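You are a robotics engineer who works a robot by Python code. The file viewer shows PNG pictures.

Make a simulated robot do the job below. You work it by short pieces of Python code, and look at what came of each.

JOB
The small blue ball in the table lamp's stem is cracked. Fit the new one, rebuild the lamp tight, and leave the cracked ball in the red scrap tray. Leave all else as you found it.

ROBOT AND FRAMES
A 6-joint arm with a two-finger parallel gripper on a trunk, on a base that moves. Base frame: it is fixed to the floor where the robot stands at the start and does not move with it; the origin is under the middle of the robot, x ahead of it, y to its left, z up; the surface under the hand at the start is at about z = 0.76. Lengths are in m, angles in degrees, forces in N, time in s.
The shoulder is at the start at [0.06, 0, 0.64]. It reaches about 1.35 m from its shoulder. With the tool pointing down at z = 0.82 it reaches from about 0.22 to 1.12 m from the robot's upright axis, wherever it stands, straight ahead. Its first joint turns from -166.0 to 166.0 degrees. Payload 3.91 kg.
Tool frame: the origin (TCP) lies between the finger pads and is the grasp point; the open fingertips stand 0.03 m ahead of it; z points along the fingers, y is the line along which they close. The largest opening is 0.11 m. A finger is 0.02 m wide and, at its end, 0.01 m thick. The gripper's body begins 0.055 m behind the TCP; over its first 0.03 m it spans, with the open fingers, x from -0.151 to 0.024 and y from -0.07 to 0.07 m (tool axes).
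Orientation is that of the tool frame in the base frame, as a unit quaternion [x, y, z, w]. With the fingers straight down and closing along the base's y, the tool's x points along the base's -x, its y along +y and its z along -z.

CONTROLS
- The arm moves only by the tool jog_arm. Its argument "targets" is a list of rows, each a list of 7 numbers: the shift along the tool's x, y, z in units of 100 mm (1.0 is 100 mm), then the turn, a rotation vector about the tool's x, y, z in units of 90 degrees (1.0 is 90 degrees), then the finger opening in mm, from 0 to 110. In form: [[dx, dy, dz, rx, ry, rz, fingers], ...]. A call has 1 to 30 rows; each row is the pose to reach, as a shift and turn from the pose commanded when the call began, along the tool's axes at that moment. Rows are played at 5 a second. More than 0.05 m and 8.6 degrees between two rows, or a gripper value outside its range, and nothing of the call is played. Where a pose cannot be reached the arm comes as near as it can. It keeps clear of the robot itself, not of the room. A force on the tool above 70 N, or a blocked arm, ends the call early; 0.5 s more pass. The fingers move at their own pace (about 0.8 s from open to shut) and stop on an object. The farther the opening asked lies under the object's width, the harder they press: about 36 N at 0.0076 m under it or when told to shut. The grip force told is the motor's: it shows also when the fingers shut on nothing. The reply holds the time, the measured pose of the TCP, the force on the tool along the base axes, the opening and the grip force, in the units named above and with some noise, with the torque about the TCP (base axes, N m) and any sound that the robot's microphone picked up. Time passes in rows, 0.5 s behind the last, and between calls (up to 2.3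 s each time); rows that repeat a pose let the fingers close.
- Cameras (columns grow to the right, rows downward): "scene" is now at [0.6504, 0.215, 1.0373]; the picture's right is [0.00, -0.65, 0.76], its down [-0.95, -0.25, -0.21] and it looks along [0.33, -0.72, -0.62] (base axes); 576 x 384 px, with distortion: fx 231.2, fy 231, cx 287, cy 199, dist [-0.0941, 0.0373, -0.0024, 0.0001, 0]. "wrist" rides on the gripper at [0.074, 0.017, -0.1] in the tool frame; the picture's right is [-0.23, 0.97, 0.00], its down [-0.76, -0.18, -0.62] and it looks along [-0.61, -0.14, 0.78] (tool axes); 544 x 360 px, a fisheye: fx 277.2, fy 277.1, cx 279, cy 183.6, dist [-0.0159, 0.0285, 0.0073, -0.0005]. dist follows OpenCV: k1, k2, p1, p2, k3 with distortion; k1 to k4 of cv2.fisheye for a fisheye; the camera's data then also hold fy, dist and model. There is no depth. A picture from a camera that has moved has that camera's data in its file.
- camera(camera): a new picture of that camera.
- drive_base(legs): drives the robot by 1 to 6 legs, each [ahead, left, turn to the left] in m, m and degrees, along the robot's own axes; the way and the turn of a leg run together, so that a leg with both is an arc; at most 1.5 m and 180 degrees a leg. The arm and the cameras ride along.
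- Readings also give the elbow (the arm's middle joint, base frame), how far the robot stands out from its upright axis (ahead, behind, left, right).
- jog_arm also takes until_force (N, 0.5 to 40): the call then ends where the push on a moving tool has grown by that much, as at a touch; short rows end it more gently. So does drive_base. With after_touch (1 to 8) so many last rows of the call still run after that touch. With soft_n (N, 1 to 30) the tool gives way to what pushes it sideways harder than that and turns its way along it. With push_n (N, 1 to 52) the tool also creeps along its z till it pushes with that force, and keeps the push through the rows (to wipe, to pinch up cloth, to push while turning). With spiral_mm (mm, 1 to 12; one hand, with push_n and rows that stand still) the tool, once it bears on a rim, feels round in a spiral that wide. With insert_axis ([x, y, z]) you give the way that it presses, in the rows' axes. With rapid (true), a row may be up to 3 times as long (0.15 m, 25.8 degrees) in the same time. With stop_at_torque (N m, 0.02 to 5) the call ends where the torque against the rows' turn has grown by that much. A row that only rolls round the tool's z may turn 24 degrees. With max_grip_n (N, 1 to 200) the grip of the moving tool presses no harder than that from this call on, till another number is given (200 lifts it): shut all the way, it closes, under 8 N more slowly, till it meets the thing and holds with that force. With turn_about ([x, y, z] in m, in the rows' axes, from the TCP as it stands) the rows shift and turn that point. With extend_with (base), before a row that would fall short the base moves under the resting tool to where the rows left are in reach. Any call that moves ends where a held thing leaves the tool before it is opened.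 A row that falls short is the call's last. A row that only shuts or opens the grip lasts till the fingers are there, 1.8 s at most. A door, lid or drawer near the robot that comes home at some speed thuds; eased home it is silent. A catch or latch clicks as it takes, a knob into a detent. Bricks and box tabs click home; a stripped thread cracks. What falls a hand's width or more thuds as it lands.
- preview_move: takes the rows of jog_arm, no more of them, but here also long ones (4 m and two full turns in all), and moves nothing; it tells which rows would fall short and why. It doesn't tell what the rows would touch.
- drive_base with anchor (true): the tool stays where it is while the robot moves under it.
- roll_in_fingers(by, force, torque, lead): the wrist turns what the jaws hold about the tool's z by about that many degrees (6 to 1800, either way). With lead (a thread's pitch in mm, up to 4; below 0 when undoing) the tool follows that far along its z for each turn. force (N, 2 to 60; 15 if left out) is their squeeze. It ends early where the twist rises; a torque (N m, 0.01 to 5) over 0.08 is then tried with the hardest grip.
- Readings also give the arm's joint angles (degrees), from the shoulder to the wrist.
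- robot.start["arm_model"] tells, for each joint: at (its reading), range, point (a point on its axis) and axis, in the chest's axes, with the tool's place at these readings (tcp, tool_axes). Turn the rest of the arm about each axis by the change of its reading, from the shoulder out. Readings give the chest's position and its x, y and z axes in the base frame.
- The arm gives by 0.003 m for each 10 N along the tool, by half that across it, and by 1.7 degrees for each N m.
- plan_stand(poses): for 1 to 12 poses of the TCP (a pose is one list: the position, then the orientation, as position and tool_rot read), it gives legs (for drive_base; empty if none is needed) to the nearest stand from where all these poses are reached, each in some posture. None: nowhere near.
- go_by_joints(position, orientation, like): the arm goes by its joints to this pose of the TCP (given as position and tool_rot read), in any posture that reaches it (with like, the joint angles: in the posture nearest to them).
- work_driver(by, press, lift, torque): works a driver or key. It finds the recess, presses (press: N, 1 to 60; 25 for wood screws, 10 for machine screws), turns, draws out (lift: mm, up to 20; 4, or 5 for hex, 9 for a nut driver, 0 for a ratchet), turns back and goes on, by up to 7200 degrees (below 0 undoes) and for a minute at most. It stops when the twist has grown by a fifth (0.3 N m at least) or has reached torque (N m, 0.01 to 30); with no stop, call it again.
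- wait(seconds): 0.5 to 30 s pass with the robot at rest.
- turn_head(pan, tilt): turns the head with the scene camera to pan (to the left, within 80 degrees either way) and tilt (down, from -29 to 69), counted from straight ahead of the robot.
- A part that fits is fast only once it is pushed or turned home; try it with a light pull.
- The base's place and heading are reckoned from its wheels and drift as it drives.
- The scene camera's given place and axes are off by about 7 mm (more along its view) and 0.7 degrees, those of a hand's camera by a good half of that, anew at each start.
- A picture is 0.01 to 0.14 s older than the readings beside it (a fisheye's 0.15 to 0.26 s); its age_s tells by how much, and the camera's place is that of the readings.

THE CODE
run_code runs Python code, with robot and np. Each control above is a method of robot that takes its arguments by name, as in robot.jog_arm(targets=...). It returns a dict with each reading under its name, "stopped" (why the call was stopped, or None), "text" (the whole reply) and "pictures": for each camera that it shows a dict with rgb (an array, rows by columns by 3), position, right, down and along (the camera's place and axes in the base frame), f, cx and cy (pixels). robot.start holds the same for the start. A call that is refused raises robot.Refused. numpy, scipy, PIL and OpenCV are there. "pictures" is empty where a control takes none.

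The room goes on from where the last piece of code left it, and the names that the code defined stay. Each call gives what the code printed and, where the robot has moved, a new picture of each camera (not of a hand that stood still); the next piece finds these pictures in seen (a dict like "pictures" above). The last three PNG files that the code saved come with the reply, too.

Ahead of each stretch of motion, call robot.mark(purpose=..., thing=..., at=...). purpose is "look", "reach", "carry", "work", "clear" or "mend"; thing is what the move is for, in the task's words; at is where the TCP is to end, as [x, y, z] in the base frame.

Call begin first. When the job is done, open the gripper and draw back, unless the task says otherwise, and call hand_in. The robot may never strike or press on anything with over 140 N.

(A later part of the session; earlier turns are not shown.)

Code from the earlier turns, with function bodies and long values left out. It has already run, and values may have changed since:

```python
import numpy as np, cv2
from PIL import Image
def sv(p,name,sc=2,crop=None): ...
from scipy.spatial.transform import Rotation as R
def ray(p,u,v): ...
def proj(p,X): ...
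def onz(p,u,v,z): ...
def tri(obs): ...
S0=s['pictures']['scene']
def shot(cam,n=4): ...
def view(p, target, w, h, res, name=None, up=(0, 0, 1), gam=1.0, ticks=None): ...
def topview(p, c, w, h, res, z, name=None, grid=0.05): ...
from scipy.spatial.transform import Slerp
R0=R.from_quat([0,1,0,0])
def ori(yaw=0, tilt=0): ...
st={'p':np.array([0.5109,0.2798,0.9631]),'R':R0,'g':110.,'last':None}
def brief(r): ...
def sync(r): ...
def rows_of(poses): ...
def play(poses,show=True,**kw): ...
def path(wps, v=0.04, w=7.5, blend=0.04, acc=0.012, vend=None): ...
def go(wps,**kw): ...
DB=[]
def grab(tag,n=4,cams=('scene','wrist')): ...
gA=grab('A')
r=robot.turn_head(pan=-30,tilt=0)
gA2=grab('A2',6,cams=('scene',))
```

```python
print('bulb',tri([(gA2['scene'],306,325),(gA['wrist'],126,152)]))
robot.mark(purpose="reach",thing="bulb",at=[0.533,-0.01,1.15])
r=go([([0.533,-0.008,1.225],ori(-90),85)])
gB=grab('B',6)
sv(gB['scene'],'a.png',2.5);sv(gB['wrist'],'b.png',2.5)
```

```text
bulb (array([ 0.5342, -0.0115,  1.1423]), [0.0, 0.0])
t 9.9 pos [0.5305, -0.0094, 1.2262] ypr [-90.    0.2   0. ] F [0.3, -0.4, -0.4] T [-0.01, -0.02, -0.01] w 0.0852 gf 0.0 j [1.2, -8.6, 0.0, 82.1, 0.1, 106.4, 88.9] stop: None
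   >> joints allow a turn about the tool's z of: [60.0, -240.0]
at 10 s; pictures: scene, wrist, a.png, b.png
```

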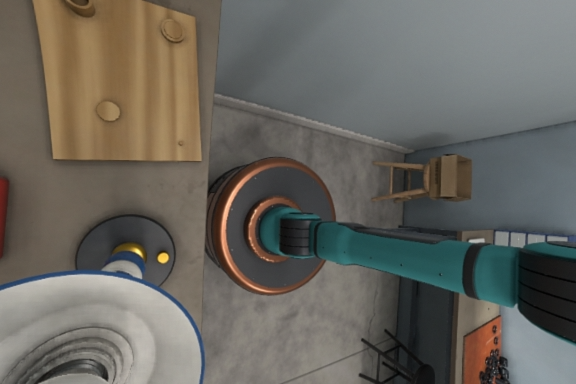

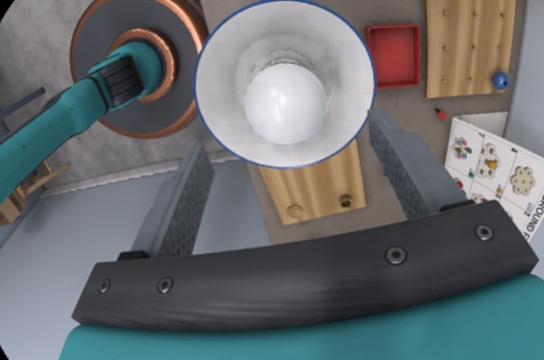

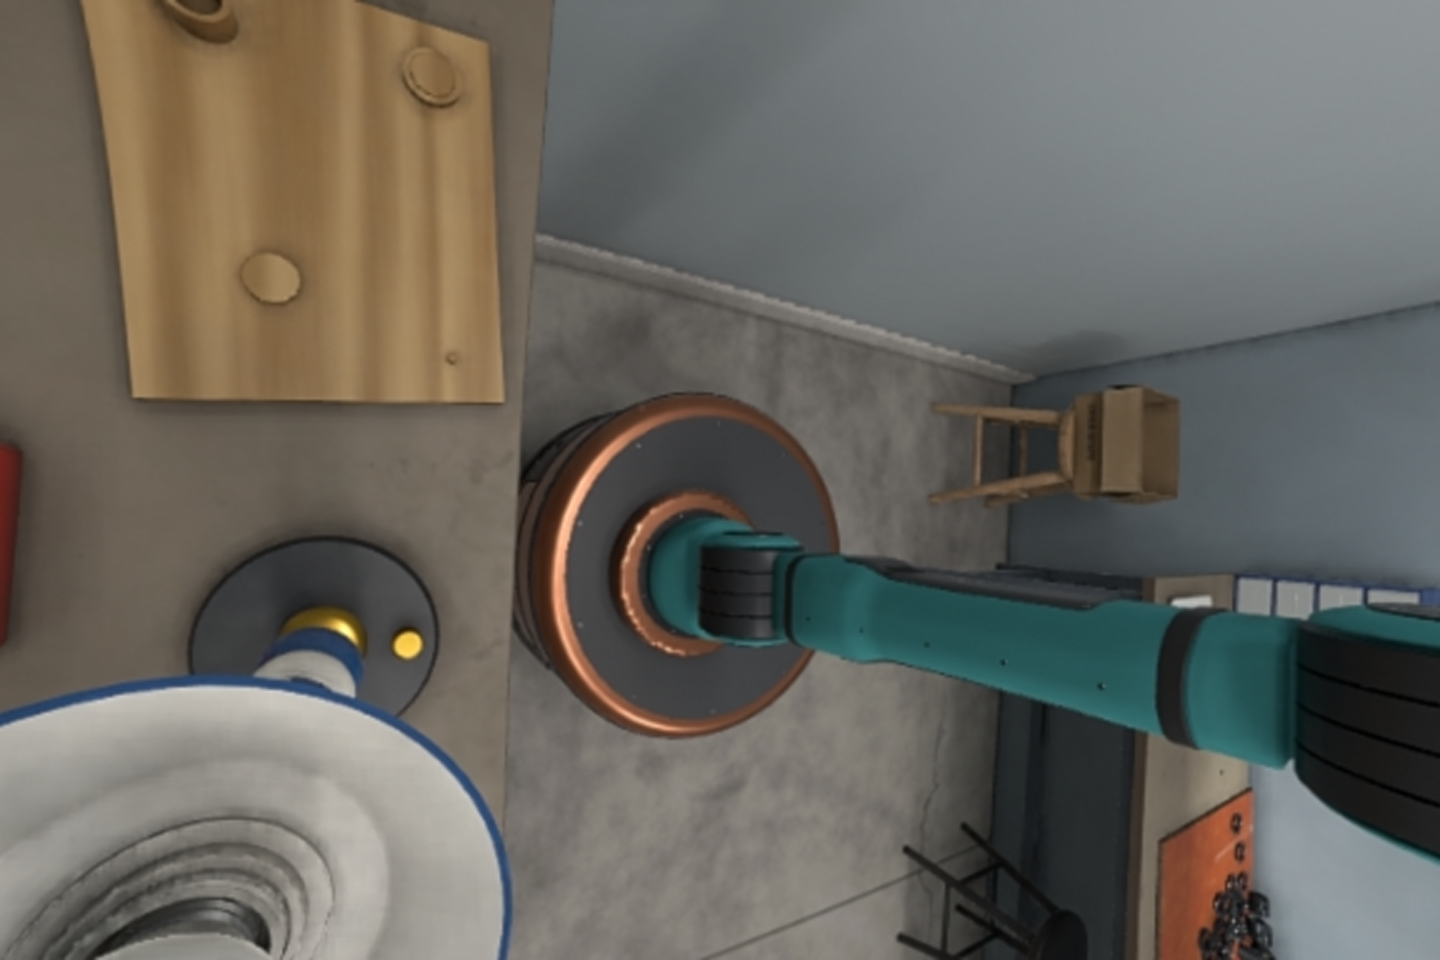

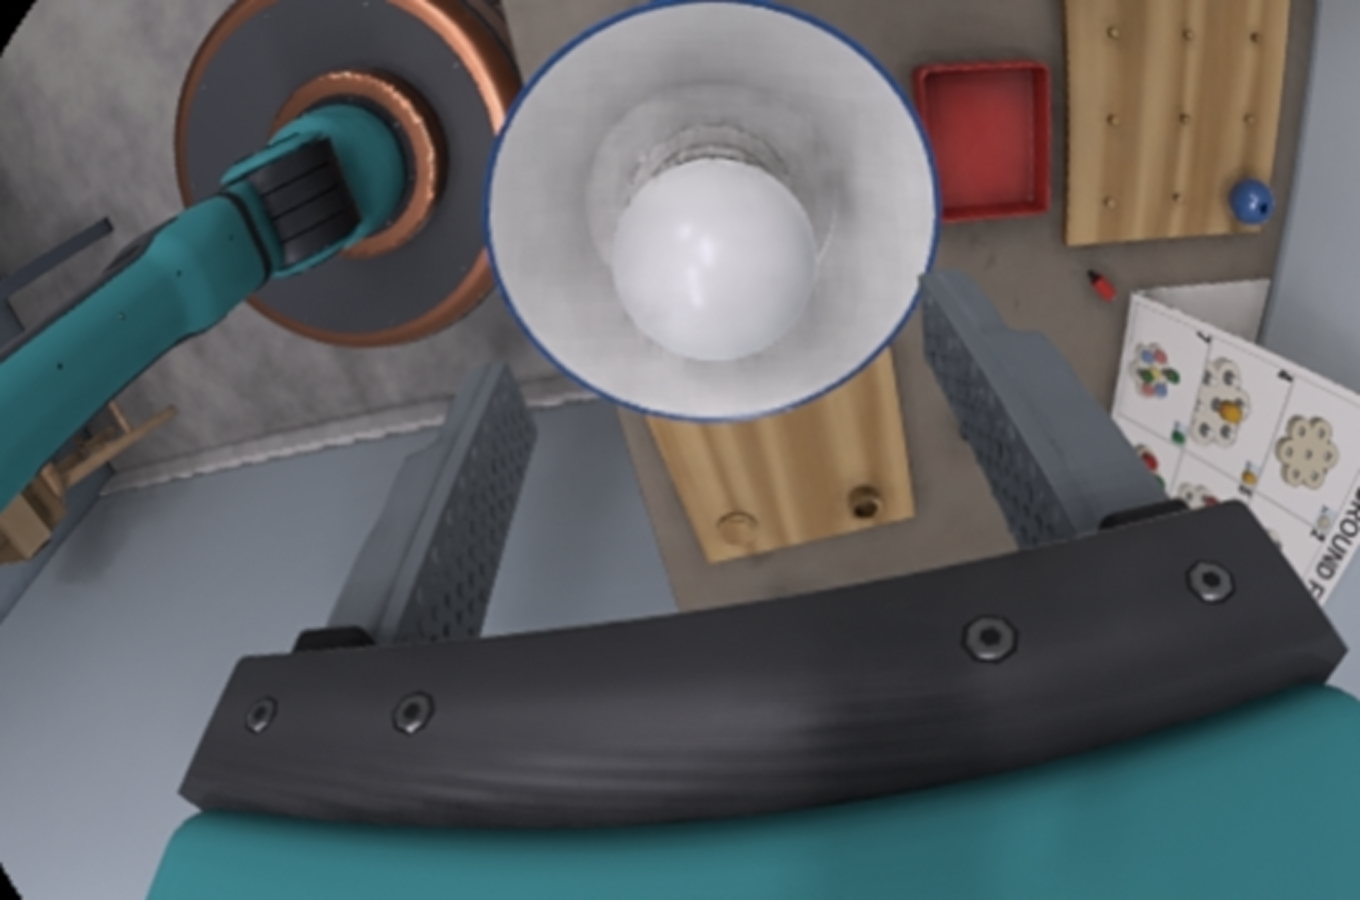

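```python
for p in DB:
    if p['cam']=='wrist':
        M=np.stack([p['right'],p['down'],p['along']],1)
        print(p['tag'],p['tp'],p['position'],p['tR'].inv().apply(p['position']-p['tp']),(p['tR'].inv()*R.from_matrix(M)).as_rotvec(degrees=True))
for i in range(4):
    q=robot.camera(camera='wrist'); print(q['pictures']['wrist']['position'],q['pictures']['wrist']['along'],q['taken'])
print(q['text'])
print(robot.preview_move(targets=[[0,0,0,0,0,0,85]])['text'])
```

```text
start [0.5109 0.2796 0.963 ] [0.4367 0.298  1.0622] [ 0.0744  0.0182 -0.0991] [-27.343  -34.5336  98.7837]
A [0.5249 0.1375 1.2397] [0.4495 0.1556 1.3412] [ 0.0756  0.0179 -0.1014] [-27.4964 -34.5384  98.8136]
B [ 0.5305 -0.0094  1.2262] [0.5477 0.0626 1.3266] [ 0.0723  0.0172 -0.1002] [-27.5068 -34.6412  98.8525]
[0.5477 0.0626 1.3266] [-0.1425 -0.6061 -0.7825] 
[0.5477 0.0626 1.3266] [-0.1425 -0.6061 -0.7825] 
[0.5477 0.0626 1.3266] [-0.1425 -0.6061 -0.7825] 
[0.5477 0.0626 1.3266] [-0.1425 -0.6061 -0.7825] 
taken
every row is in reach
at 10 s; pictures: scene, wrist
```

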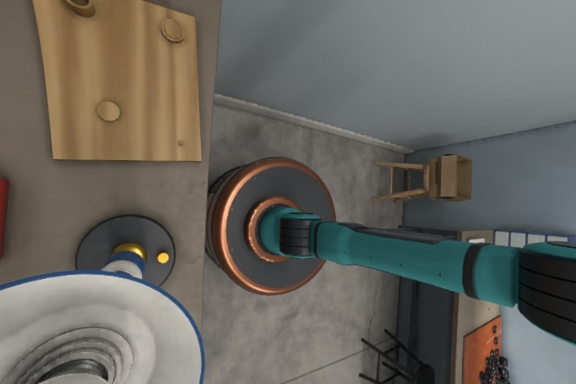

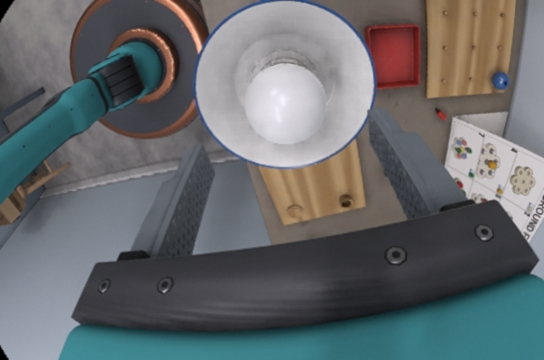

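```python
for i in range(3):
    r=robot.wait(seconds=0.5); brief(r); print(r['robot x, y, heading'],r['chest position'],r['chest axes'],r['tool_rot'])
    q=robot.camera(camera='wrist'); print(q['pictures']['wrist']['position'],q['pictures']['wrist']['along'])
st['last']=r
```

```text
t 10.4 pos [0.5305, -0.0094, 1.2262] ypr [-90.    0.2   0. ] F [-0.7, -0.5, 0.0] T [0.02, 0.01, 0.02] w 0.0852 gf 0.1 j [1.2, -8.6, 0.0, 82.1, 0.1, 106.4, 88.8] stop: None
   >> mean force: [0.33, -0.31, 0.23]
[0.0036, 0.0029, -0.1] [0.0603, -0.0005, 0.639] [[1.0, 0.0, -0.0022], [0.0, 1.0, 0.0], [0.0022, 0.0, 1.0]] [0.707, 0.707, 0.001, -0.001]
[0.5477 0.0627 1.3266] [-0.1422 -0.6063 -0.7824]
t 10.9 pos [0.5305, -0.0094, 1.2262] ypr [-90.    0.2   0. ] F [-0.4, 0.5, 0.4] T [0.02, 0.05, 0.0] w 0.0852 gf 0.0 j [1.2, -8.6, 0.0, 82.1, 0.1, 106.4, 88.8] stop: None
   >> mean force: [-0.09, -0.39, -0.08]
[0.0036, 0.0029, -0.1] [0.0603, -0.0005, 0.639] [[1.0, 0.0, -0.0021], [0.0, 1.0, 0.0], [0.0021, 0.0, 1.0]] [0.707, 0.707, 0.001, -0.001]
[0.5477 0.0627 1.3266] [-0.1422 -0.6063 -0.7824]
t 11.4 pos [0.5305, -0.0094, 1.2262] ypr [-90.    0.2   0. ] F [-0.5, 0.8, -0.5] T [0.02, -0.05, 0.03] w 0.0852 gf 0.0 j [1.2, -8.6, 0.0, 82.1, 0.1, 106.4, 88.8] stop: None
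   >> mean force: [-0.04, -0.19, 0.22]
[0.0036, 0.0029, -0.1] [0.0603, -0.0005, 0.639] [[1.0, 0.0, -0.0021], [0.0, 1.0, 0.0], [0.0021, 0.0, 1.0]] [0.707, 0.707, 0.001, -0.001]
[0.5477 0.0627 1.3266] [-0.1422 -0.6063 -0.7824]
at 11 s; pictures: scene, wrist
```

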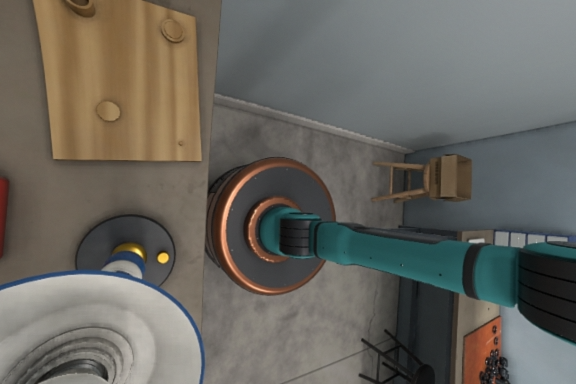

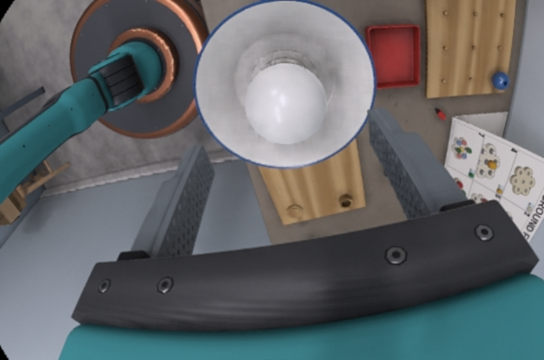

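```python
from scipy.optimize import least_squares
from scipy import ndimage as ndi
def u25(x): return (x+0.5)/2.5-0.5
SA=gA2['scene']
S0['cam']='scene';S0['tag']='S0';DB.append(S0)
def t25(*o): return tri([(p,u25(u),u25(v)) for p,u,v in o])
fc=[t25((SA,757,248),(S0,815,433)),t25((SA,985,330),(S0,952,535)),t25((SA,1188,148),(S0,1122,402))]
print('fair',fc)
bc=[t25((SA,298,407),(S0,319,557)),t25((SA,158,238),(S0,311,203)),t25((SA,218,388),(S0,190,508)),t25((SA,255,287),(S0,437,329))]
print('box',bc)
print('pegboard corner',t25((SA,707,308),(S0,787,487)),'holder',t25((SA,693,489),(S0,786,703),(gB['scene'],133,398)),t25((SA,908,658),(gB['scene'],488,42)))
print('stain',t25((SA,435,290),(S0,540,410)))
print([(p['cam'],p['tag']) for p in DB])
```

```text
fair [(array([ 0.9109, -0.2657,  0.7581]), [0.0005, 0.0005]), (array([ 0.8859, -0.681 ,  0.7531]), [0.0019, 0.0019]), (array([ 1.0304, -0.6816,  1.0162]), [0.0024, 0.0024])]
box [(array([0.6997, 0.1534, 0.7732]), [0.0007, 0.0007]), (array([0.7687, 0.2009, 0.8865]), [0.0005, 0.0005]), (array([0.7067, 0.198 , 0.7884]), [0.0, 0.0]), (array([0.7526, 0.1615, 0.8808]), [0.0003, 0.0003])]
pegboard corner (array([ 0.8301, -0.1987,  0.7646]), [0.0009, 0.0009]) holder (array([ 0.6414, -0.185 ,  0.7633]), [0.0013, 0.0032, 0.0027]) (array([ 0.4149, -0.5219,  0.7471]), [0.0011, 0.0011])
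stain (array([0.803 , 0.0599, 0.771 ]), [0.0008, 0.0008])
[('scene', 'start'), ('wrist', 'start'), ('scene', 'A'), ('wrist', 'A'), ('scene', 'A2'), ('scene', 'B'), ('wrist', 'B'), ('scene', 'S0')]
at 11 s; pictures: none, as the robot has not moved
```

```python
V={'S0':S0,'S1':DB[0],'W0':DB[1],'SA1':DB[2],'WA':DB[3],'SA':DB[4],'SB':DB[5],'WB':DB[6]}
CAL={'scene':np.zeros(6),'wrist':np.zeros(6)}
def cor(p,c=None):
    c=CAL[p['cam']] if c is None else c
    M=np.stack([p['right'],p['down'],p['along']],1); U,_,Vt=np.linalg.svd(M); M=U@Vt
    M2=M@R.from_rotvec(c[3:]).as_matrix()
    q=dict(p);q['position']=p['position']+M@c[:3];q['right'],q['down'],q['along']=M2.T
    return q
H={'S0':dict(p00=(546,290),p01=(637,348),p02=(708,393),p03=(764,428),p11=(645,262),p12=(710,313),p13=(763,355),p21=(652,188),p22=(714,242),ball=(779,280),h1=(786,703),h2=(927,683),h3=(952,901),disc=(850,786),rs=(938,866),bc=(319,557),f1=(815,433),f2=(952,535),f3=(1122,402),pc=(787,487),arrow=(311,203)),
'SA':dict(p00=(426,194),p01=(519,218),p02=(601,240),p03=(674,259),p11=(525,135),p12=(606,162),p13=(677,187),p21=(531,54),p22=(611,86),ball=(688,104),disc=(768,555),rs=(885,628),h1=(693,489),h2=(902,476),h3=(908,658),btn=(523,680),bc=(298,407),f1=(757,248),f2=(985,330),f3=(1188,148),pc=(707,308),arrow=(158,238),bulb=(765,812)),
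'WB':dict(p01=(1114,33),p02=(1113,119),p03=(1109,202),p11=(1188,34),p12=(1184,118),p13=(1177,197),p21=(1255,38),p22=(1250,119),ball=(1251,202),rs=(737,526),h3=(709,561),h2=(914,517),pc=(1068,245),f1=(1133,293),bulb=(715,258)),
'SB':dict(disc=(271,277),rs=(432,74),h1=(133,398),h4=(503,402),h3=(488,42),btn=(407,644)),
'S1':dict(h1=(484,184),h2=(657,199),h4=(531,485),disc=(567,288),btn=(348,490)),
'W0':dict(btn=(145,303),bc=(576,531)),
'WA':dict(btn=(203*2.5+1,34*2.5+1),bc=(308*2.5+1,109*2.5+1),ball=(222.5*2.5+1,237*2.5+1),bulb=(126*2.5+1,152*2.5+1),h4=(117*2.5+1,33*2.5+1),h3=(38*2.5+1,90*2.5+1))}
def BA(tracks,X0,free_pose=0,extra=None,x0e=[],fs=0.5,verbose=True):
    # tracks: list of {view:(u,v)}
    views=sorted({k for t in tracks for k in t}); n=len(tracks)
    idx={k:np.array([i for i,t in enumerate(tracks) if k in t]) for k in views}
    uv={k:np.array([t[k] for t in tracks if k in t]) for k in views}
    from scipy.sparse import lil_matrix
    def f(x):
        X=x[12:12+3*n].reshape(-1,3);c={'scene':x[:6],'wrist':x[6:12]}
        res=[(proj(cor(V[k],c[V[k]['cam']]),X[idx[k]])-uv[k]).ravel() for k in views]
        res.append(x[:12]/np.array([.005]*3+[.01]*3+[.003]*3+[.006]*3)*0.3)
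        return np.concatenate(res)
    m=sum(2*len(idx[k]) for k in views)+12
    J=lil_matrix((m,12+3*n));J[:,:12]=1;o=0
    for k in views:
        for i in idx[k]: J[o:o+2,12+3*i:15+3*i]=1;o+=2
    x0=np.r_[CAL['scene'],CAL['wrist'],np.ravel(X0)]
    sol=least_squares(f,x0,jac_sparsity=J,loss='soft_l1',f_scale=fs,x_scale='jac',tr_options=dict(atol=1e-12,btol=1e-12),max_nfev=80)
    CAL['scene']=sol.x[:6];CAL['wrist']=sol.x[6:12]
    o=0
    for k in views:
        e=sol.fun[o:o+2*len(idx[k])].reshape(-1,2);o+=2*len(idx[k])
        if verbose: print(k,len(e),'med',np.median(np.linalg.norm(e,axis=1)).round(2),'mean',e.mean(0).round(2))
    print({k:(v[:3]*1000,np.degrees(v[3:])) for k,v in CAL.items()})
    return sol.x[12:].reshape(-1,3)
names=sorted({n for h in H.values() for n in h})
tracks=[{k:(u25(h[n][0]),u25(h[n][1])) for k,h in H.items() if n in h} for n in names]
X0=[tri([(V[k],*uv) for k,uv in t.items()])[0] for t in tracks]
X=BA(tracks,X0)
PT=dict(zip(names,X))
for n in names: print(n,PT[n])
```

```text
S0 21 med 0.2 mean [-0.03 -0.03]
S1 5 med 0.41 mean [0.11 0.52]
SA 23 med 0.24 mean [-0.02 -0.02]
SB 6 med 0.32 mean [-0.01 -0.01]
W0 2 med 0.58 mean [0.02 0.5 ]
WA 6 med 0.46 mean [-0.15 -0.4 ]
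WB 15 med 0.25 mean [0.07 0.05]
{'scene': (array([-1.5977,  1.9121, -9.5539]), array([-0.0502,  0.5115, -0.3038])), 'wrist': (array([-3.5029,  2.472 ,  4.1984]), array([ 0.5838, -0.2362,  0.052 ]))}
arrow [0.7671 0.2061 0.8857]
ball [ 1.0254 -0.1628  0.7938]
bc [0.6968 0.1563 0.7682]
btn [ 0.4758 -0.0064  0.7995]
bulb [ 0.5314 -0.0083  1.1491]
disc [ 0.5661 -0.2734  0.7766]
f1 [ 0.9072 -0.2609  0.7671]
f2 [ 0.8843 -0.6814  0.7647]
f3 [ 1.0282 -0.6754  1.0291]
h1 [ 0.639  -0.1804  0.7734]
h2 [ 0.6587 -0.4947  0.7704]
h3 [ 0.4214 -0.5014  0.7771]
h4 [ 0.4026 -0.1976  0.7721]
p00 [0.8783 0.0709 0.7761]
p01 [ 0.8756 -0.0051  0.7754]
p02 [ 0.8718 -0.0803  0.776 ]
p03 [ 0.8702 -0.1577  0.7742]
p11 [ 0.9529 -0.0077  0.7752]
p12 [ 0.9505 -0.0839  0.7742]
p13 [ 0.9467 -0.1598  0.7742]
p21 [ 1.0316 -0.0112  0.7739]
p22 [ 1.0286 -0.087   0.7756]
pc [ 0.8276 -0.1975  0.7706]
rs [ 0.4643 -0.4558  0.7794]
at 11 s; pictures: none, as the robot has not moved
```

```python
def gray(p):
    if 'gray' not in p: p['gray']=p['rgb'].astype(np.float32).mean(2)
    return p['gray']
def patch(p,X,e1,e2,res,h):
    a=np.arange(-h,h+1)*res;uu,vv=np.meshgrid(a,a)
    P=X+uu[...,None]*e1+vv[...,None]*e2
    c=cor(p); d=(X-c['position']);
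    if d@c['along']/np.linalg.norm(d)<0.45: return None
    q=proj(c,P.reshape(-1,3)).reshape(2*h+1,2*h+1,2).astype(np.float32)
    Hh,Ww=p['rgb'].shape[:2]
    if q[...,0].min()<2 or q[...,1].min()<2 or q[...,0].max()>Ww-3 or q[...,1].max()>Hh-3: return None
    return cv2.remap(gray(p),q[...,0],q[...,1],cv2.INTER_CUBIC)
def pxsize(p,X,e1,e2):
    q=proj(cor(p),np.array([X,X+e1*1e-3,X+e2*1e-3]));return 1e-3/np.linalg.svd(q[1:]-q[0])[1][-1]
def match(X,n,keys,thr=0.88):
    n=n/np.linalg.norm(n);e1=np.cross(n,[0,1,0.]);e1/=np.linalg.norm(e1);e2=np.cross(n,e1)
    res=0.001;h=16;s=6
    ps={}
    for k in keys:
        a=patch(V[k],X,e1,e2,res,h+s)
        if a is not None:
            z=pxsize(V[k],X,e1,e2)
            if z<0.0055: ps[k]=(a,z)
    if len(ps)<2: return None
    best=None
    for ref in sorted(ps,key=lambda k:ps[k][1])[:3]:
        t={ref:tuple(proj(cor(V[ref]),X)[0])}
        for k in ps:
            if k==ref: continue
            zz=max(ps[k][1],ps[ref][1])
            def prep(a,z):
                a=np.log(a.clip(5,None));sg=0.7*np.sqrt(zz**2-z**2+1e-6)/res
                return (ndi.gaussian_filter(a,sg)-ndi.gaussian_filter(a,6)).astype(np.float32)
            A=prep(*ps[ref])[s:-s,s:-s];B=prep(*ps[k])
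            gy,gx=np.gradient(A);ev=np.linalg.eigvalsh([[np.mean(gx*gx),np.mean(gx*gy)],[np.mean(gx*gy),np.mean(gy*gy)]])
            if ev[0]<0.25*ev[1] or A.std()<0.008: continue
            C=cv2.matchTemplate(B,A,cv2.TM_CCOEFF_NORMED);iy,ix=np.unravel_index(C.argmax(),C.shape)
            if C.max()<thr or min(iy,ix)==0 or max(iy,ix)==2*s: continue
            g=np.array([C[iy,ix+1]-C[iy,ix-1],C[iy+1,ix]-C[iy-1,ix]])/2
            xy=(C[iy+1,ix+1]+C[iy-1,ix-1]-C[iy+1,ix-1]-C[iy-1,ix+1])/4
            Hs=np.array([[C[iy,ix+1]+C[iy,ix-1]-2*C[iy,ix],xy],[xy,C[iy+1,ix]+C[iy-1,ix]-2*C[iy,ix]]])
            d=np.array([ix-s,iy-s])-np.linalg.solve(Hs,g)
            t[k]=tuple(proj(cor(V[k]),X+res*(d[0]*e1+d[1]*e2))[0])
        if best is None or len(t)>len(best): best=t
    return best if len(best)>1 else None
cand=[]
for x in np.arange(0.38,1.08,0.02):
    for y in np.arange(-0.66,0.5,0.02):
        z=0.761
        if 0.83<x<1.07 and -0.2<y<0.11: z=0.771
        if 0.41<x<0.65 and -0.5<y<-0.19: z=0.772
        cand.append((np.array([x,y,z]),np.array([0,0,1.])))
ea=PT['f1']-PT['f2'];eb=PT['f3']-PT['f2'];nf=np.cross(ea,eb)
for a in np.arange(0.03,1,0.06):
    for b in np.arange(0.03,1,0.08): cand.append((PT['f2']+a*ea+b*eb,nf))
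eb=PT['arrow']-PT['bc'];ea=np.array([0.03,1,0]);nb=np.cross(ea,eb);nb/=np.linalg.norm(nb);eb=np.cross(nb,ea)
for a in np.arange(0.0,0.4,0.025):
    for b in np.arange(0.0,0.3,0.025): cand.append((PT['bc']+a*ea+b*eb,nb))
def automatch(keys):
    T=[];X0=[]
    for Xc,n in cand:
        t=match(Xc,n,keys)
        if t: T.append(t);X0.append(Xc)
    return T,X0
import time;t0=time.time()
T,X0=automatch(list(V));print(len(T),time.time()-t0)
X=BA(T+tracks,X0+[PT[n] for n in names],fs=0.2)
print(time.time()-t0)
Xa=X[:len(T)];m=np.array([abs(x[2]-0.761)<1e-6 for x in X0]);print('table z',np.median(Xa[m,2]),m.sum())
```

```text
304 45.32101392745972
S0 137 med 0.08 mean [-0.01 -0.03]
S1 18 med 0.17 mean [-0.06  0.25]
SA 277 med 0.1 mean [-0.01  0.01]
SA1 49 med 0.12 mean [0.   0.03]
SB 40 med 0.14 mean [ 0.04 -0.01]
W0 57 med 0.1 mean [-0.11  0.01]
WA 131 med 0.17 mean [0.01 0.02]
WB 178 med 0.11 mean [ 0.   -0.01]
{'scene': (array([ -2.9253,   3.0459, -10.1565]), array([ 0.0842,  0.6469, -0.1618])), 'wrist': (array([-4.1264,  0.851 ,  5.3372]), array([ 0.5448, -0.0904,  0.1382]))}
47.63115119934082
table z 0.7600878909638631 90
at 11 s; pictures: none, as the robot has not moved
```

```python
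def circ(c,r,n=90,nrm=(0,0,1),a0=0,a1=360):
    nrm=np.array(nrm,float);nrm/=np.linalg.norm(nrm);e1=np.array([1.,0,0])-nrm[0]*nrm
    if np.linalg.norm(e1)<0.1: e1=np.array([0,1.,0])-nrm[1]*nrm
    e1/=np.linalg.norm(e1);e2=np.cross(nrm,e1)
    a=np.radians(np.linspace(a0,a1,n,endpoint=False));return np.array(c)+r*(np.cos(a)[:,None]*e1+np.sin(a)[:,None]*e2)
def sil(p,c,r,n=90):
    d=np.array(c)-p['position'];D=np.linalg.norm(d);d/=D
    return circ(np.array(c)-d*r*r/D,r*np.sqrt(1-r*r/D/D),n,d)
def edges(p,P,img,mode,w=4,thr=3):
    q=proj(cor(p),P);t=np.roll(q,-1,0)-np.roll(q,1,0);t/=np.linalg.norm(t,axis=1)[:,None];nn=np.stack([t[:,1],-t[:,0]],1)
    if np.mean(np.sum(nn*(q-q.mean(0)),1))<0: nn=-nn
    a=np.arange(-w,w+.01,0.1);out=[];Hh,Ww=img.shape
    c=cor(p);ok=((P-c['position'])@c['along'])/np.linalg.norm(P-c['position'],axis=1)>0.35
    for i in range(len(q)):
        if not ok[i] or not(w+1<q[i,0]<Ww-w-2 and w+1<q[i,1]<Hh-w-2): continue
        pr=np.mean([ndi.map_coordinates(img,[q[i,1]+a*nn[i,1]+k*t[i,1],q[i,0]+a*nn[i,0]+k*t[i,0]],order=1) for k in(-1,0,1)],0)
        if mode=='ridge': f=ndi.gaussian_filter1d(pr,6);f=f-max(f[0],f[-1])
        else:
            f=ndi.gaussian_filter1d(pr,7,order=1)*10
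            f={'up':f,'down':-f,'any':abs(f)}[mode]
        j=f.argmax()
        if f[j]>thr and 2<j<len(a)-3: out.append((i,*(q[i]+a[j]*nn[i]),*nn[i]))
    return np.array(out).reshape(-1,5)
def fitcurve(ps,fn,x0,imgf,mode,ws=(5,2.5,2),thr=3,name=None,prior=None):
    x=np.array(x0,float)
    for w in ws:
        E=[edges(p,fn(cor(p),x),imgf(p),mode,w,thr) for p in ps];C=[cor(p) for p in ps]
        def f(x):
            o=[np.sum((proj(c,fn(c,x))[e[:,0].astype(int)]-e[:,1:3])*e[:,3:],1) for c,e in zip(C,E)]
            if prior is not None: o.append(prior(x))
            return np.concatenate(o)
        sol=least_squares(f,x,loss='cauchy',f_scale=0.3,x_scale=1e-3);x=sol.x
    o=0;inf=[]
    for p,e in zip(ps,E):
        rr=sol.fun[o:o+len(e)];o+=len(e);inf.append((p['tag'],p['cam'][0],len(e),round(float(np.median(abs(rr))),2) if len(e) else None))
    print('fit',x,inf)
    if name: overlay(ps,lambda c:[fn(c,x)],name)
    return x
def overlay(ps,fn,name,size=600,margin=1.35,gam=1):
    ims=[]
    for p in ps:
        qs=[proj(cor(p),P) for P in fn(cor(p))];q=np.concatenate(qs)
        c=(q.max(0)+q.min(0))/2;h=max((q.max(0)-q.min(0)).max()/2*margin,12);sc=size/2/h
        M=np.array([[sc,0,size/2-sc*c[0]],[0,sc,size/2-sc*c[1]]])
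        im=cv2.warpAffine(p['rgb'],M,(size,size),flags=cv2.INTER_CUBIC)
        if gam!=1: im=(255*(im/255.)**gam).astype(np.uint8)
        for u,v in q*sc+M[:,2]: cv2.circle(im,(int(round(u)),int(round(v))),1,(255,0,0),-1)
        ims.append(im)
    while len(ims)>2 and len(ims)%2: ims.append(ims[0]*0)
    im=np.hstack(ims) if len(ims)<=2 else np.vstack([np.hstack(ims[:len(ims)//2]),np.hstack(ims[len(ims)//2:])])
    Image.fromarray(im).save(name)
blue=lambda p:p['rgb'][...,2].astype(np.float32)-p['rgb'][...,0]
ps=[V[k] for k in('SA1','WA','SA','SB','WB')]
rim=fitcurve(ps,lambda c,x:circ(x[:3],x[3]),[0.531,-0.007,1.13,0.066],blue,'ridge',ws=(12,6,3,3),thr=8,name='a.png')
for p in ps: fitcurve([p],lambda c,x:circ([x[0],x[1],rim[2]],rim[3]),rim[:2],blue,'ridge',ws=(3,3),thr=8)
ps=[V[k] for k in('S1','WA','SA','WB')]
bulb=fitcurve(ps,lambda c,x:sil(c,x[:3],x[3]),[0.5314,-0.0075,1.149,0.025],gray,'any',ws=(6,3,2),thr=2,name='b.png')
```

```text
fit [ 0.5312 -0.0079  1.1226  0.0694] [('A', 's', 41, 0.8), ('A', 'w', 70, 0.2), ('A2', 's', 54, 0.45), ('B', 's', 15, 0.66), ('B', 'w', 79, 0.21)]
fit [ 0.5319 -0.0073] [('A', 's', 41, 0.1)]
fit [ 0.5311 -0.0083] [('A', 'w', 70, 0.19)]
fit [ 0.5319 -0.0069] [('A2', 's', 66, 0.15)]
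fit [ 0.5327 -0.0084] [('B', 's', 29, 0.08)]
fit [ 0.531  -0.0079] [('B', 'w', 79, 0.2)]
code14:9: RuntimeWarning: invalid value encountered in sqrt
  return circ(np.array(c)-d*r*r/D,r*np.sqrt(1-r*r/D/D),n,d)
fit [ 0.5311 -0.0083  1.1469  0.0275] [('start', 's', 42, 0.4), ('A', 'w', 87, 0.42), ('A2', 's', 88, 0.71), ('B', 'w', 90, 0.1)]
at 11 s; pictures: a.png, b.png
```

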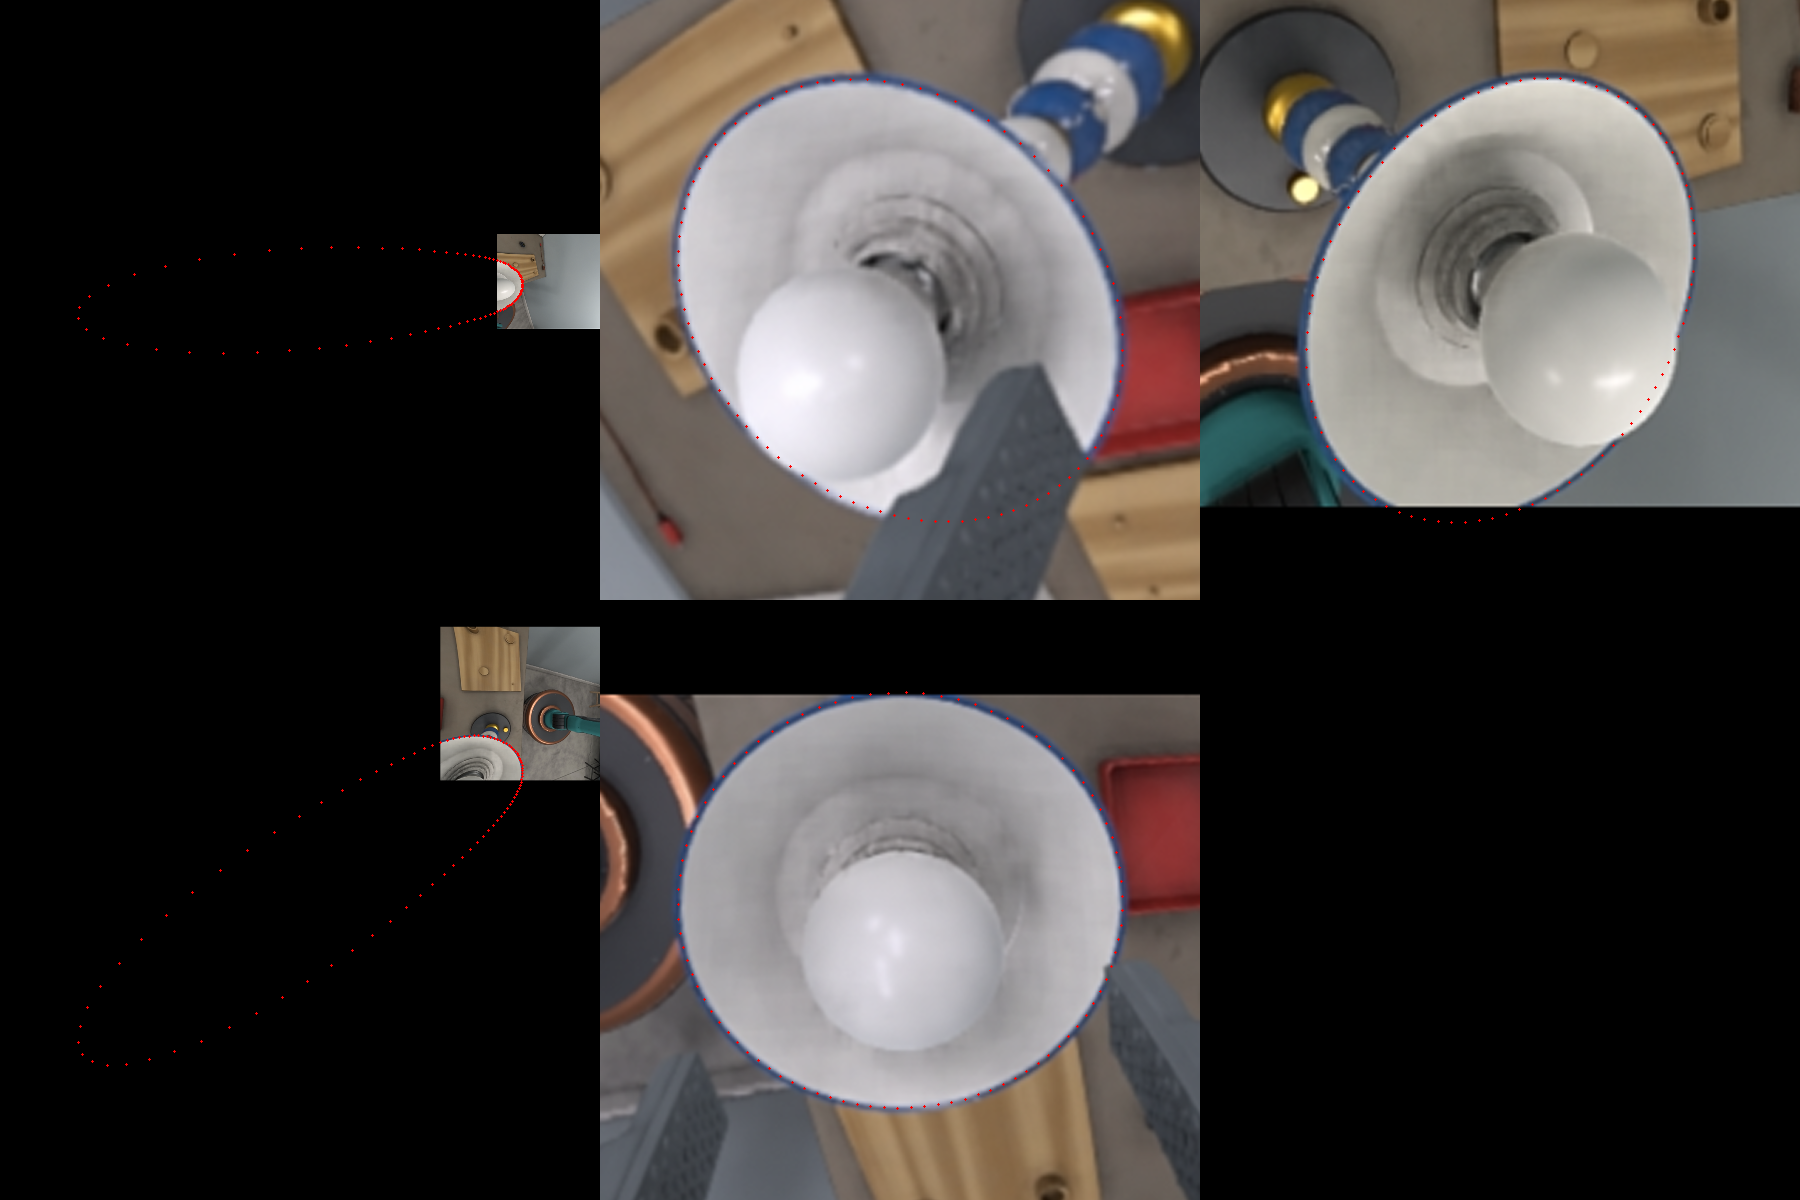

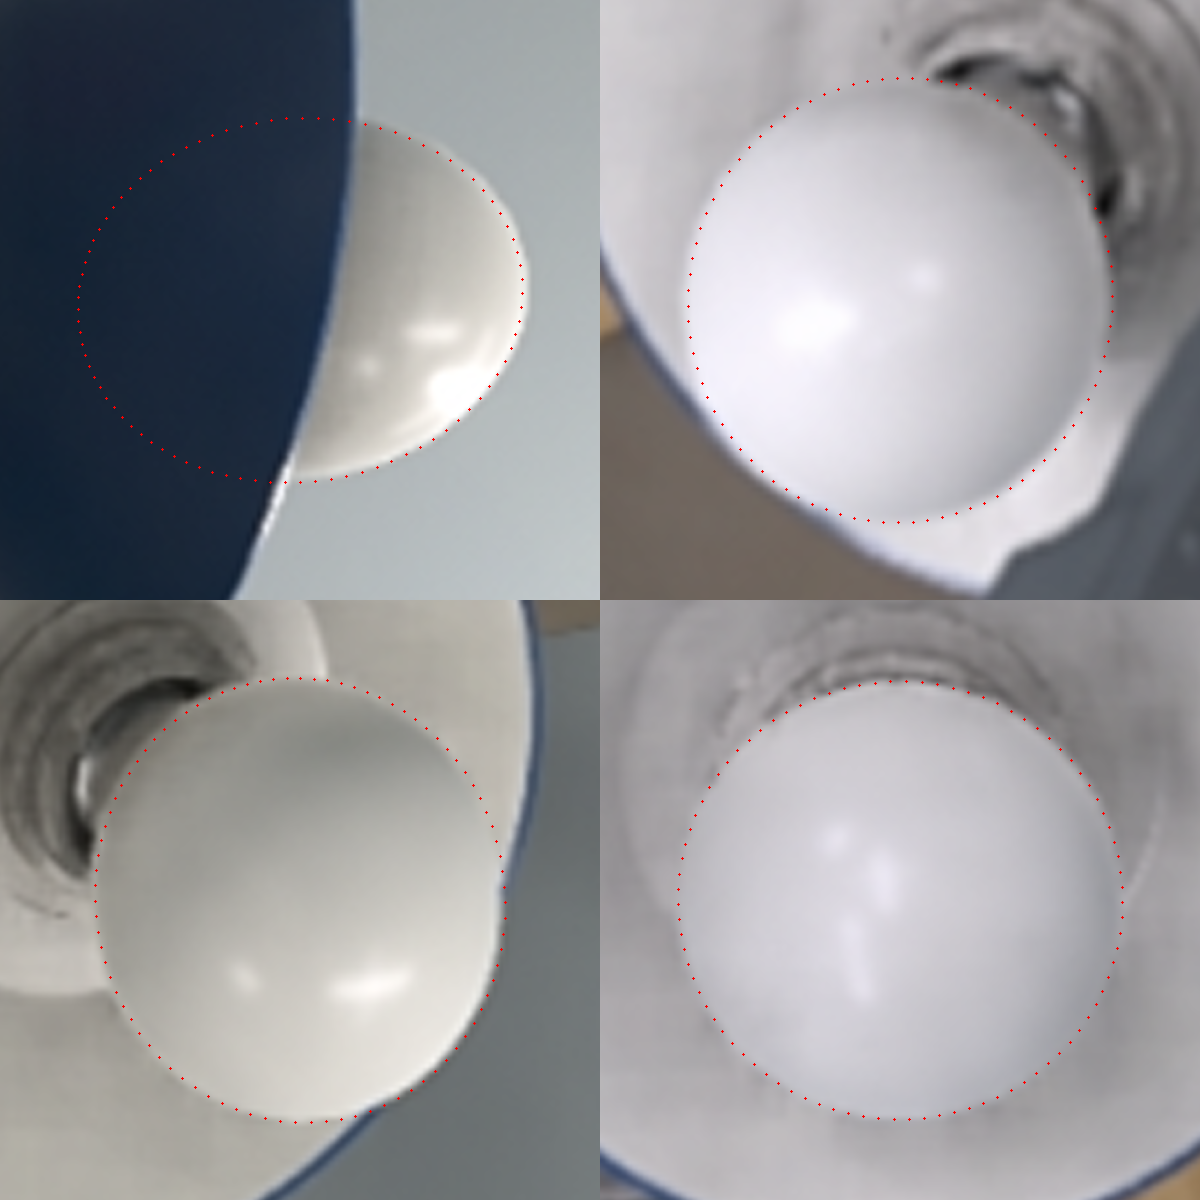

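```python
def toolpts(p,P,tp=None,tR=None):
    return (p['tR'] if tR is None else tR).apply(P)+(p['tp'] if tp is None else tp)
def camM(p):
    M=np.stack([p['right'],p['down'],p['along']],1);U,_,Vt=np.linalg.svd(M);return R.from_matrix(U@Vt)
for k in('W0','WA','WB'):
    p=V[k];c=cor(p);w=p['w']
    P=np.array([[.01,-w/2,.03],[-.01,-w/2,.03],[.01,w/2,.03],[-.01,w/2,.03]])
    print(k,(proj(c,toolpts(p,P))+.5)*2.5-.5)
    print(' cam in tool',p['tR'].inv().apply(c['position']-p['tp']))
ims=[]
for k in('W0','WB'):
    p=V[k];c=cor(p);w=p['w'];row=[]
    for sg in(-1,1):
        P=np.array([[x,sg*w/2,z] for x in(-.01,.01) for z in np.arange(-.03,.0301,.005)]+[[x,sg*w/2,.03] for x in np.arange(-.01,.011,.005)])
        q=proj(c,toolpts(p,P));cc=proj(c,toolpts(p,[[0,sg*w/2,.015]]))[0];sc=7
        M=np.array([[sc,0,300-sc*cc[0]],[0,sc,300-sc*cc[1]]]);im=cv2.warpAffine(p['rgb'],M,(600,600),flags=cv2.INTER_CUBIC)
        im=(255*(im/255.)**0.6).astype(np.uint8)
        for u,v in q*sc+M[:,2]: cv2.circle(im,(int(round(u)),int(round(v))),2,(255,0,0),-1)
        row.append(im)
    ims.append(np.hstack(row))
Image.fromarray(np.vstack(ims)).save('a.png')
```

```text
W0 [[460.6783 379.5678]
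 [494.8801 449.9724]
 [968.2295 274.5429]
 [970.9307 357.5893]]
 cam in tool [ 0.0715  0.0133 -0.0954]
WA [[465.6662 377.6636]
 [499.1455 447.1184]
 [965.0272 273.9204]
 [967.9071 355.5277]]
 cam in tool [ 0.0727  0.013  -0.0977]
WB [[512.0254 353.5696]
 [544.0926 427.3827]
 [912.8757 269.2264]
 [919.6777 353.2065]]
 cam in tool [ 0.0693  0.0123 -0.0966]
at 11 s; pictures: a.png
```

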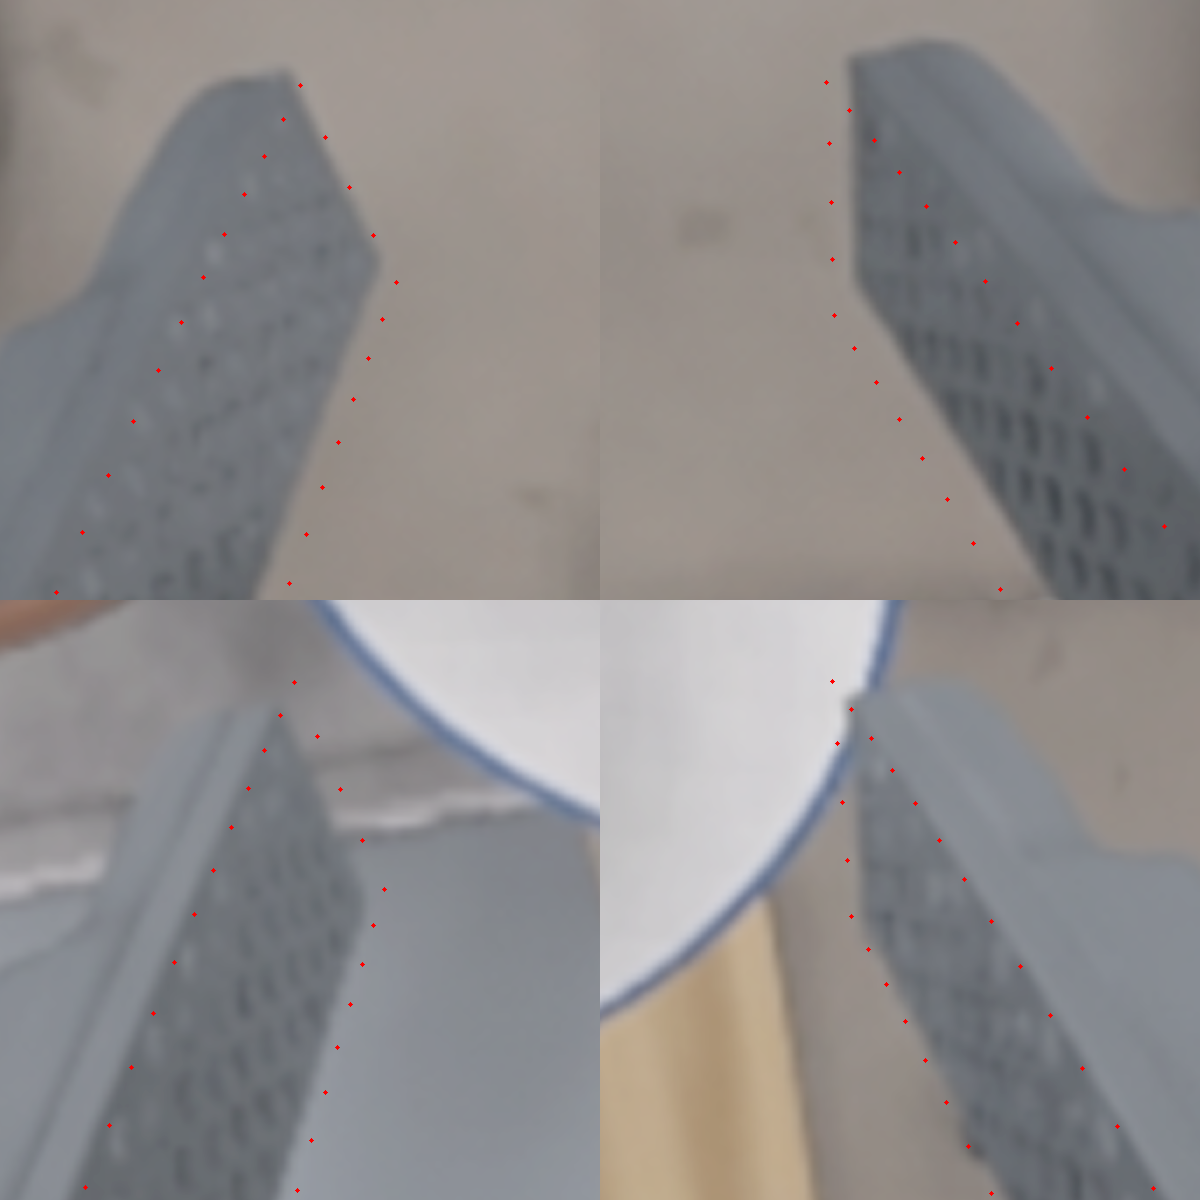

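```python
RM=R.concatenate([V[k]['tR'].inv()*camM(V[k]) for k in('W0','WA','WB')]).mean()   # nominal cam axes in tool
print([( (V[k]['tR'].inv()*camM(V[k]))*RM.inv()).as_rotvec(degrees=True) for k in('W0','WA','WB')])
FO={'W0':[(457.1,373.5),(489.5,442.1),(976.1,265.6),(978.8,346.9)],'WB':[(505.9,360),(537.7,432.4),(917.9,275.3),(924,356.4)]}
def toolpose(p,m=None):
    m=MT if m is None else m
    Q=camM(p)*RM.inv(); return p['position']-Q.apply(m),Q
def ff(x,free):
    o=[]
    for k,uv in FO.items():
        p=V[k];tp,Q=toolpose(p,x[:3]);w=p['w']+(x[3] if free else 0)
        P=np.array([[.01,-w/2,.03],[-.01,-w/2,.03],[.01,w/2,.03],[-.01,w/2,.03]])
        o.append((proj(cor(p),Q.apply(P)+tp)-u25(np.array(uv))).ravel())
    return np.concatenate(o)
for free in(0,1):
    sol=least_squares(ff,[.074,.017,-.1,0],args=(free,));print(sol.x,sol.fun.round(2))
MT=np.array([0.074,0.017,-0.1])
for k in('W0','WA','WB'): print(toolpose(V[k])[0],V[k]['tp'])
```

```text
[array([ 0.0454,  0.0911, -0.0309]), array([-0.0439, -0.0142, -0.0184]), array([-0.0015, -0.0769,  0.0493])]
[ 0.0713  0.0172 -0.0966  0.    ] [-0.67 -0.61  0.47  0.93 -0.16 -0.87 -0.23  0.83  0.24 -0.53  0.76  0.6
 -0.24 -1.03 -0.09  0.88]
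[ 0.074   0.0177 -0.1016  0.0041] [-0.17 -0.13  0.41  0.29 -0.44 -0.18 -0.53  0.19 -0.08  0.18 -0.05  0.11
  0.42 -0.49  0.44  0.09]
[0.5103 0.2808 0.962 ] [0.5109 0.2796 0.963 ]
[0.5233 0.1385 1.2411] [0.5249 0.1375 1.2397]
[ 0.5306 -0.0112  1.2265] [ 0.5305 -0.0094  1.2262]
at 11 s; pictures: none, as the robot has not moved
```

```python
AX=np.array([0.5312,-0.0081])
view(cor(V['S1']),[*AX,1.06],0.11,0.11,0.0001,'a.png',ticks=0.005,gam=0.75)
view(cor(V['S1']),[*AX,0.975],0.11,0.11,0.0001,'b.png',ticks=0.005,gam=0.75)
def stretch(im,lo,hi): return ((im.astype(float)-lo)/(hi-lo)*255).clip(0,255).astype(np.uint8)
ims=[stretch(view(cor(V[k]),[*AX,1.10],0.09,0.09,0.00015,up=(0,0,0.98)),60,220) for k in('WA','SA','SB','WB')]
Image.fromarray(np.vstack([np.hstack(ims[:2]),np.hstack(ims[2:])])).save('c.png')
```

```text
at 11 s; pictures: a.png, b.png, c.png
```

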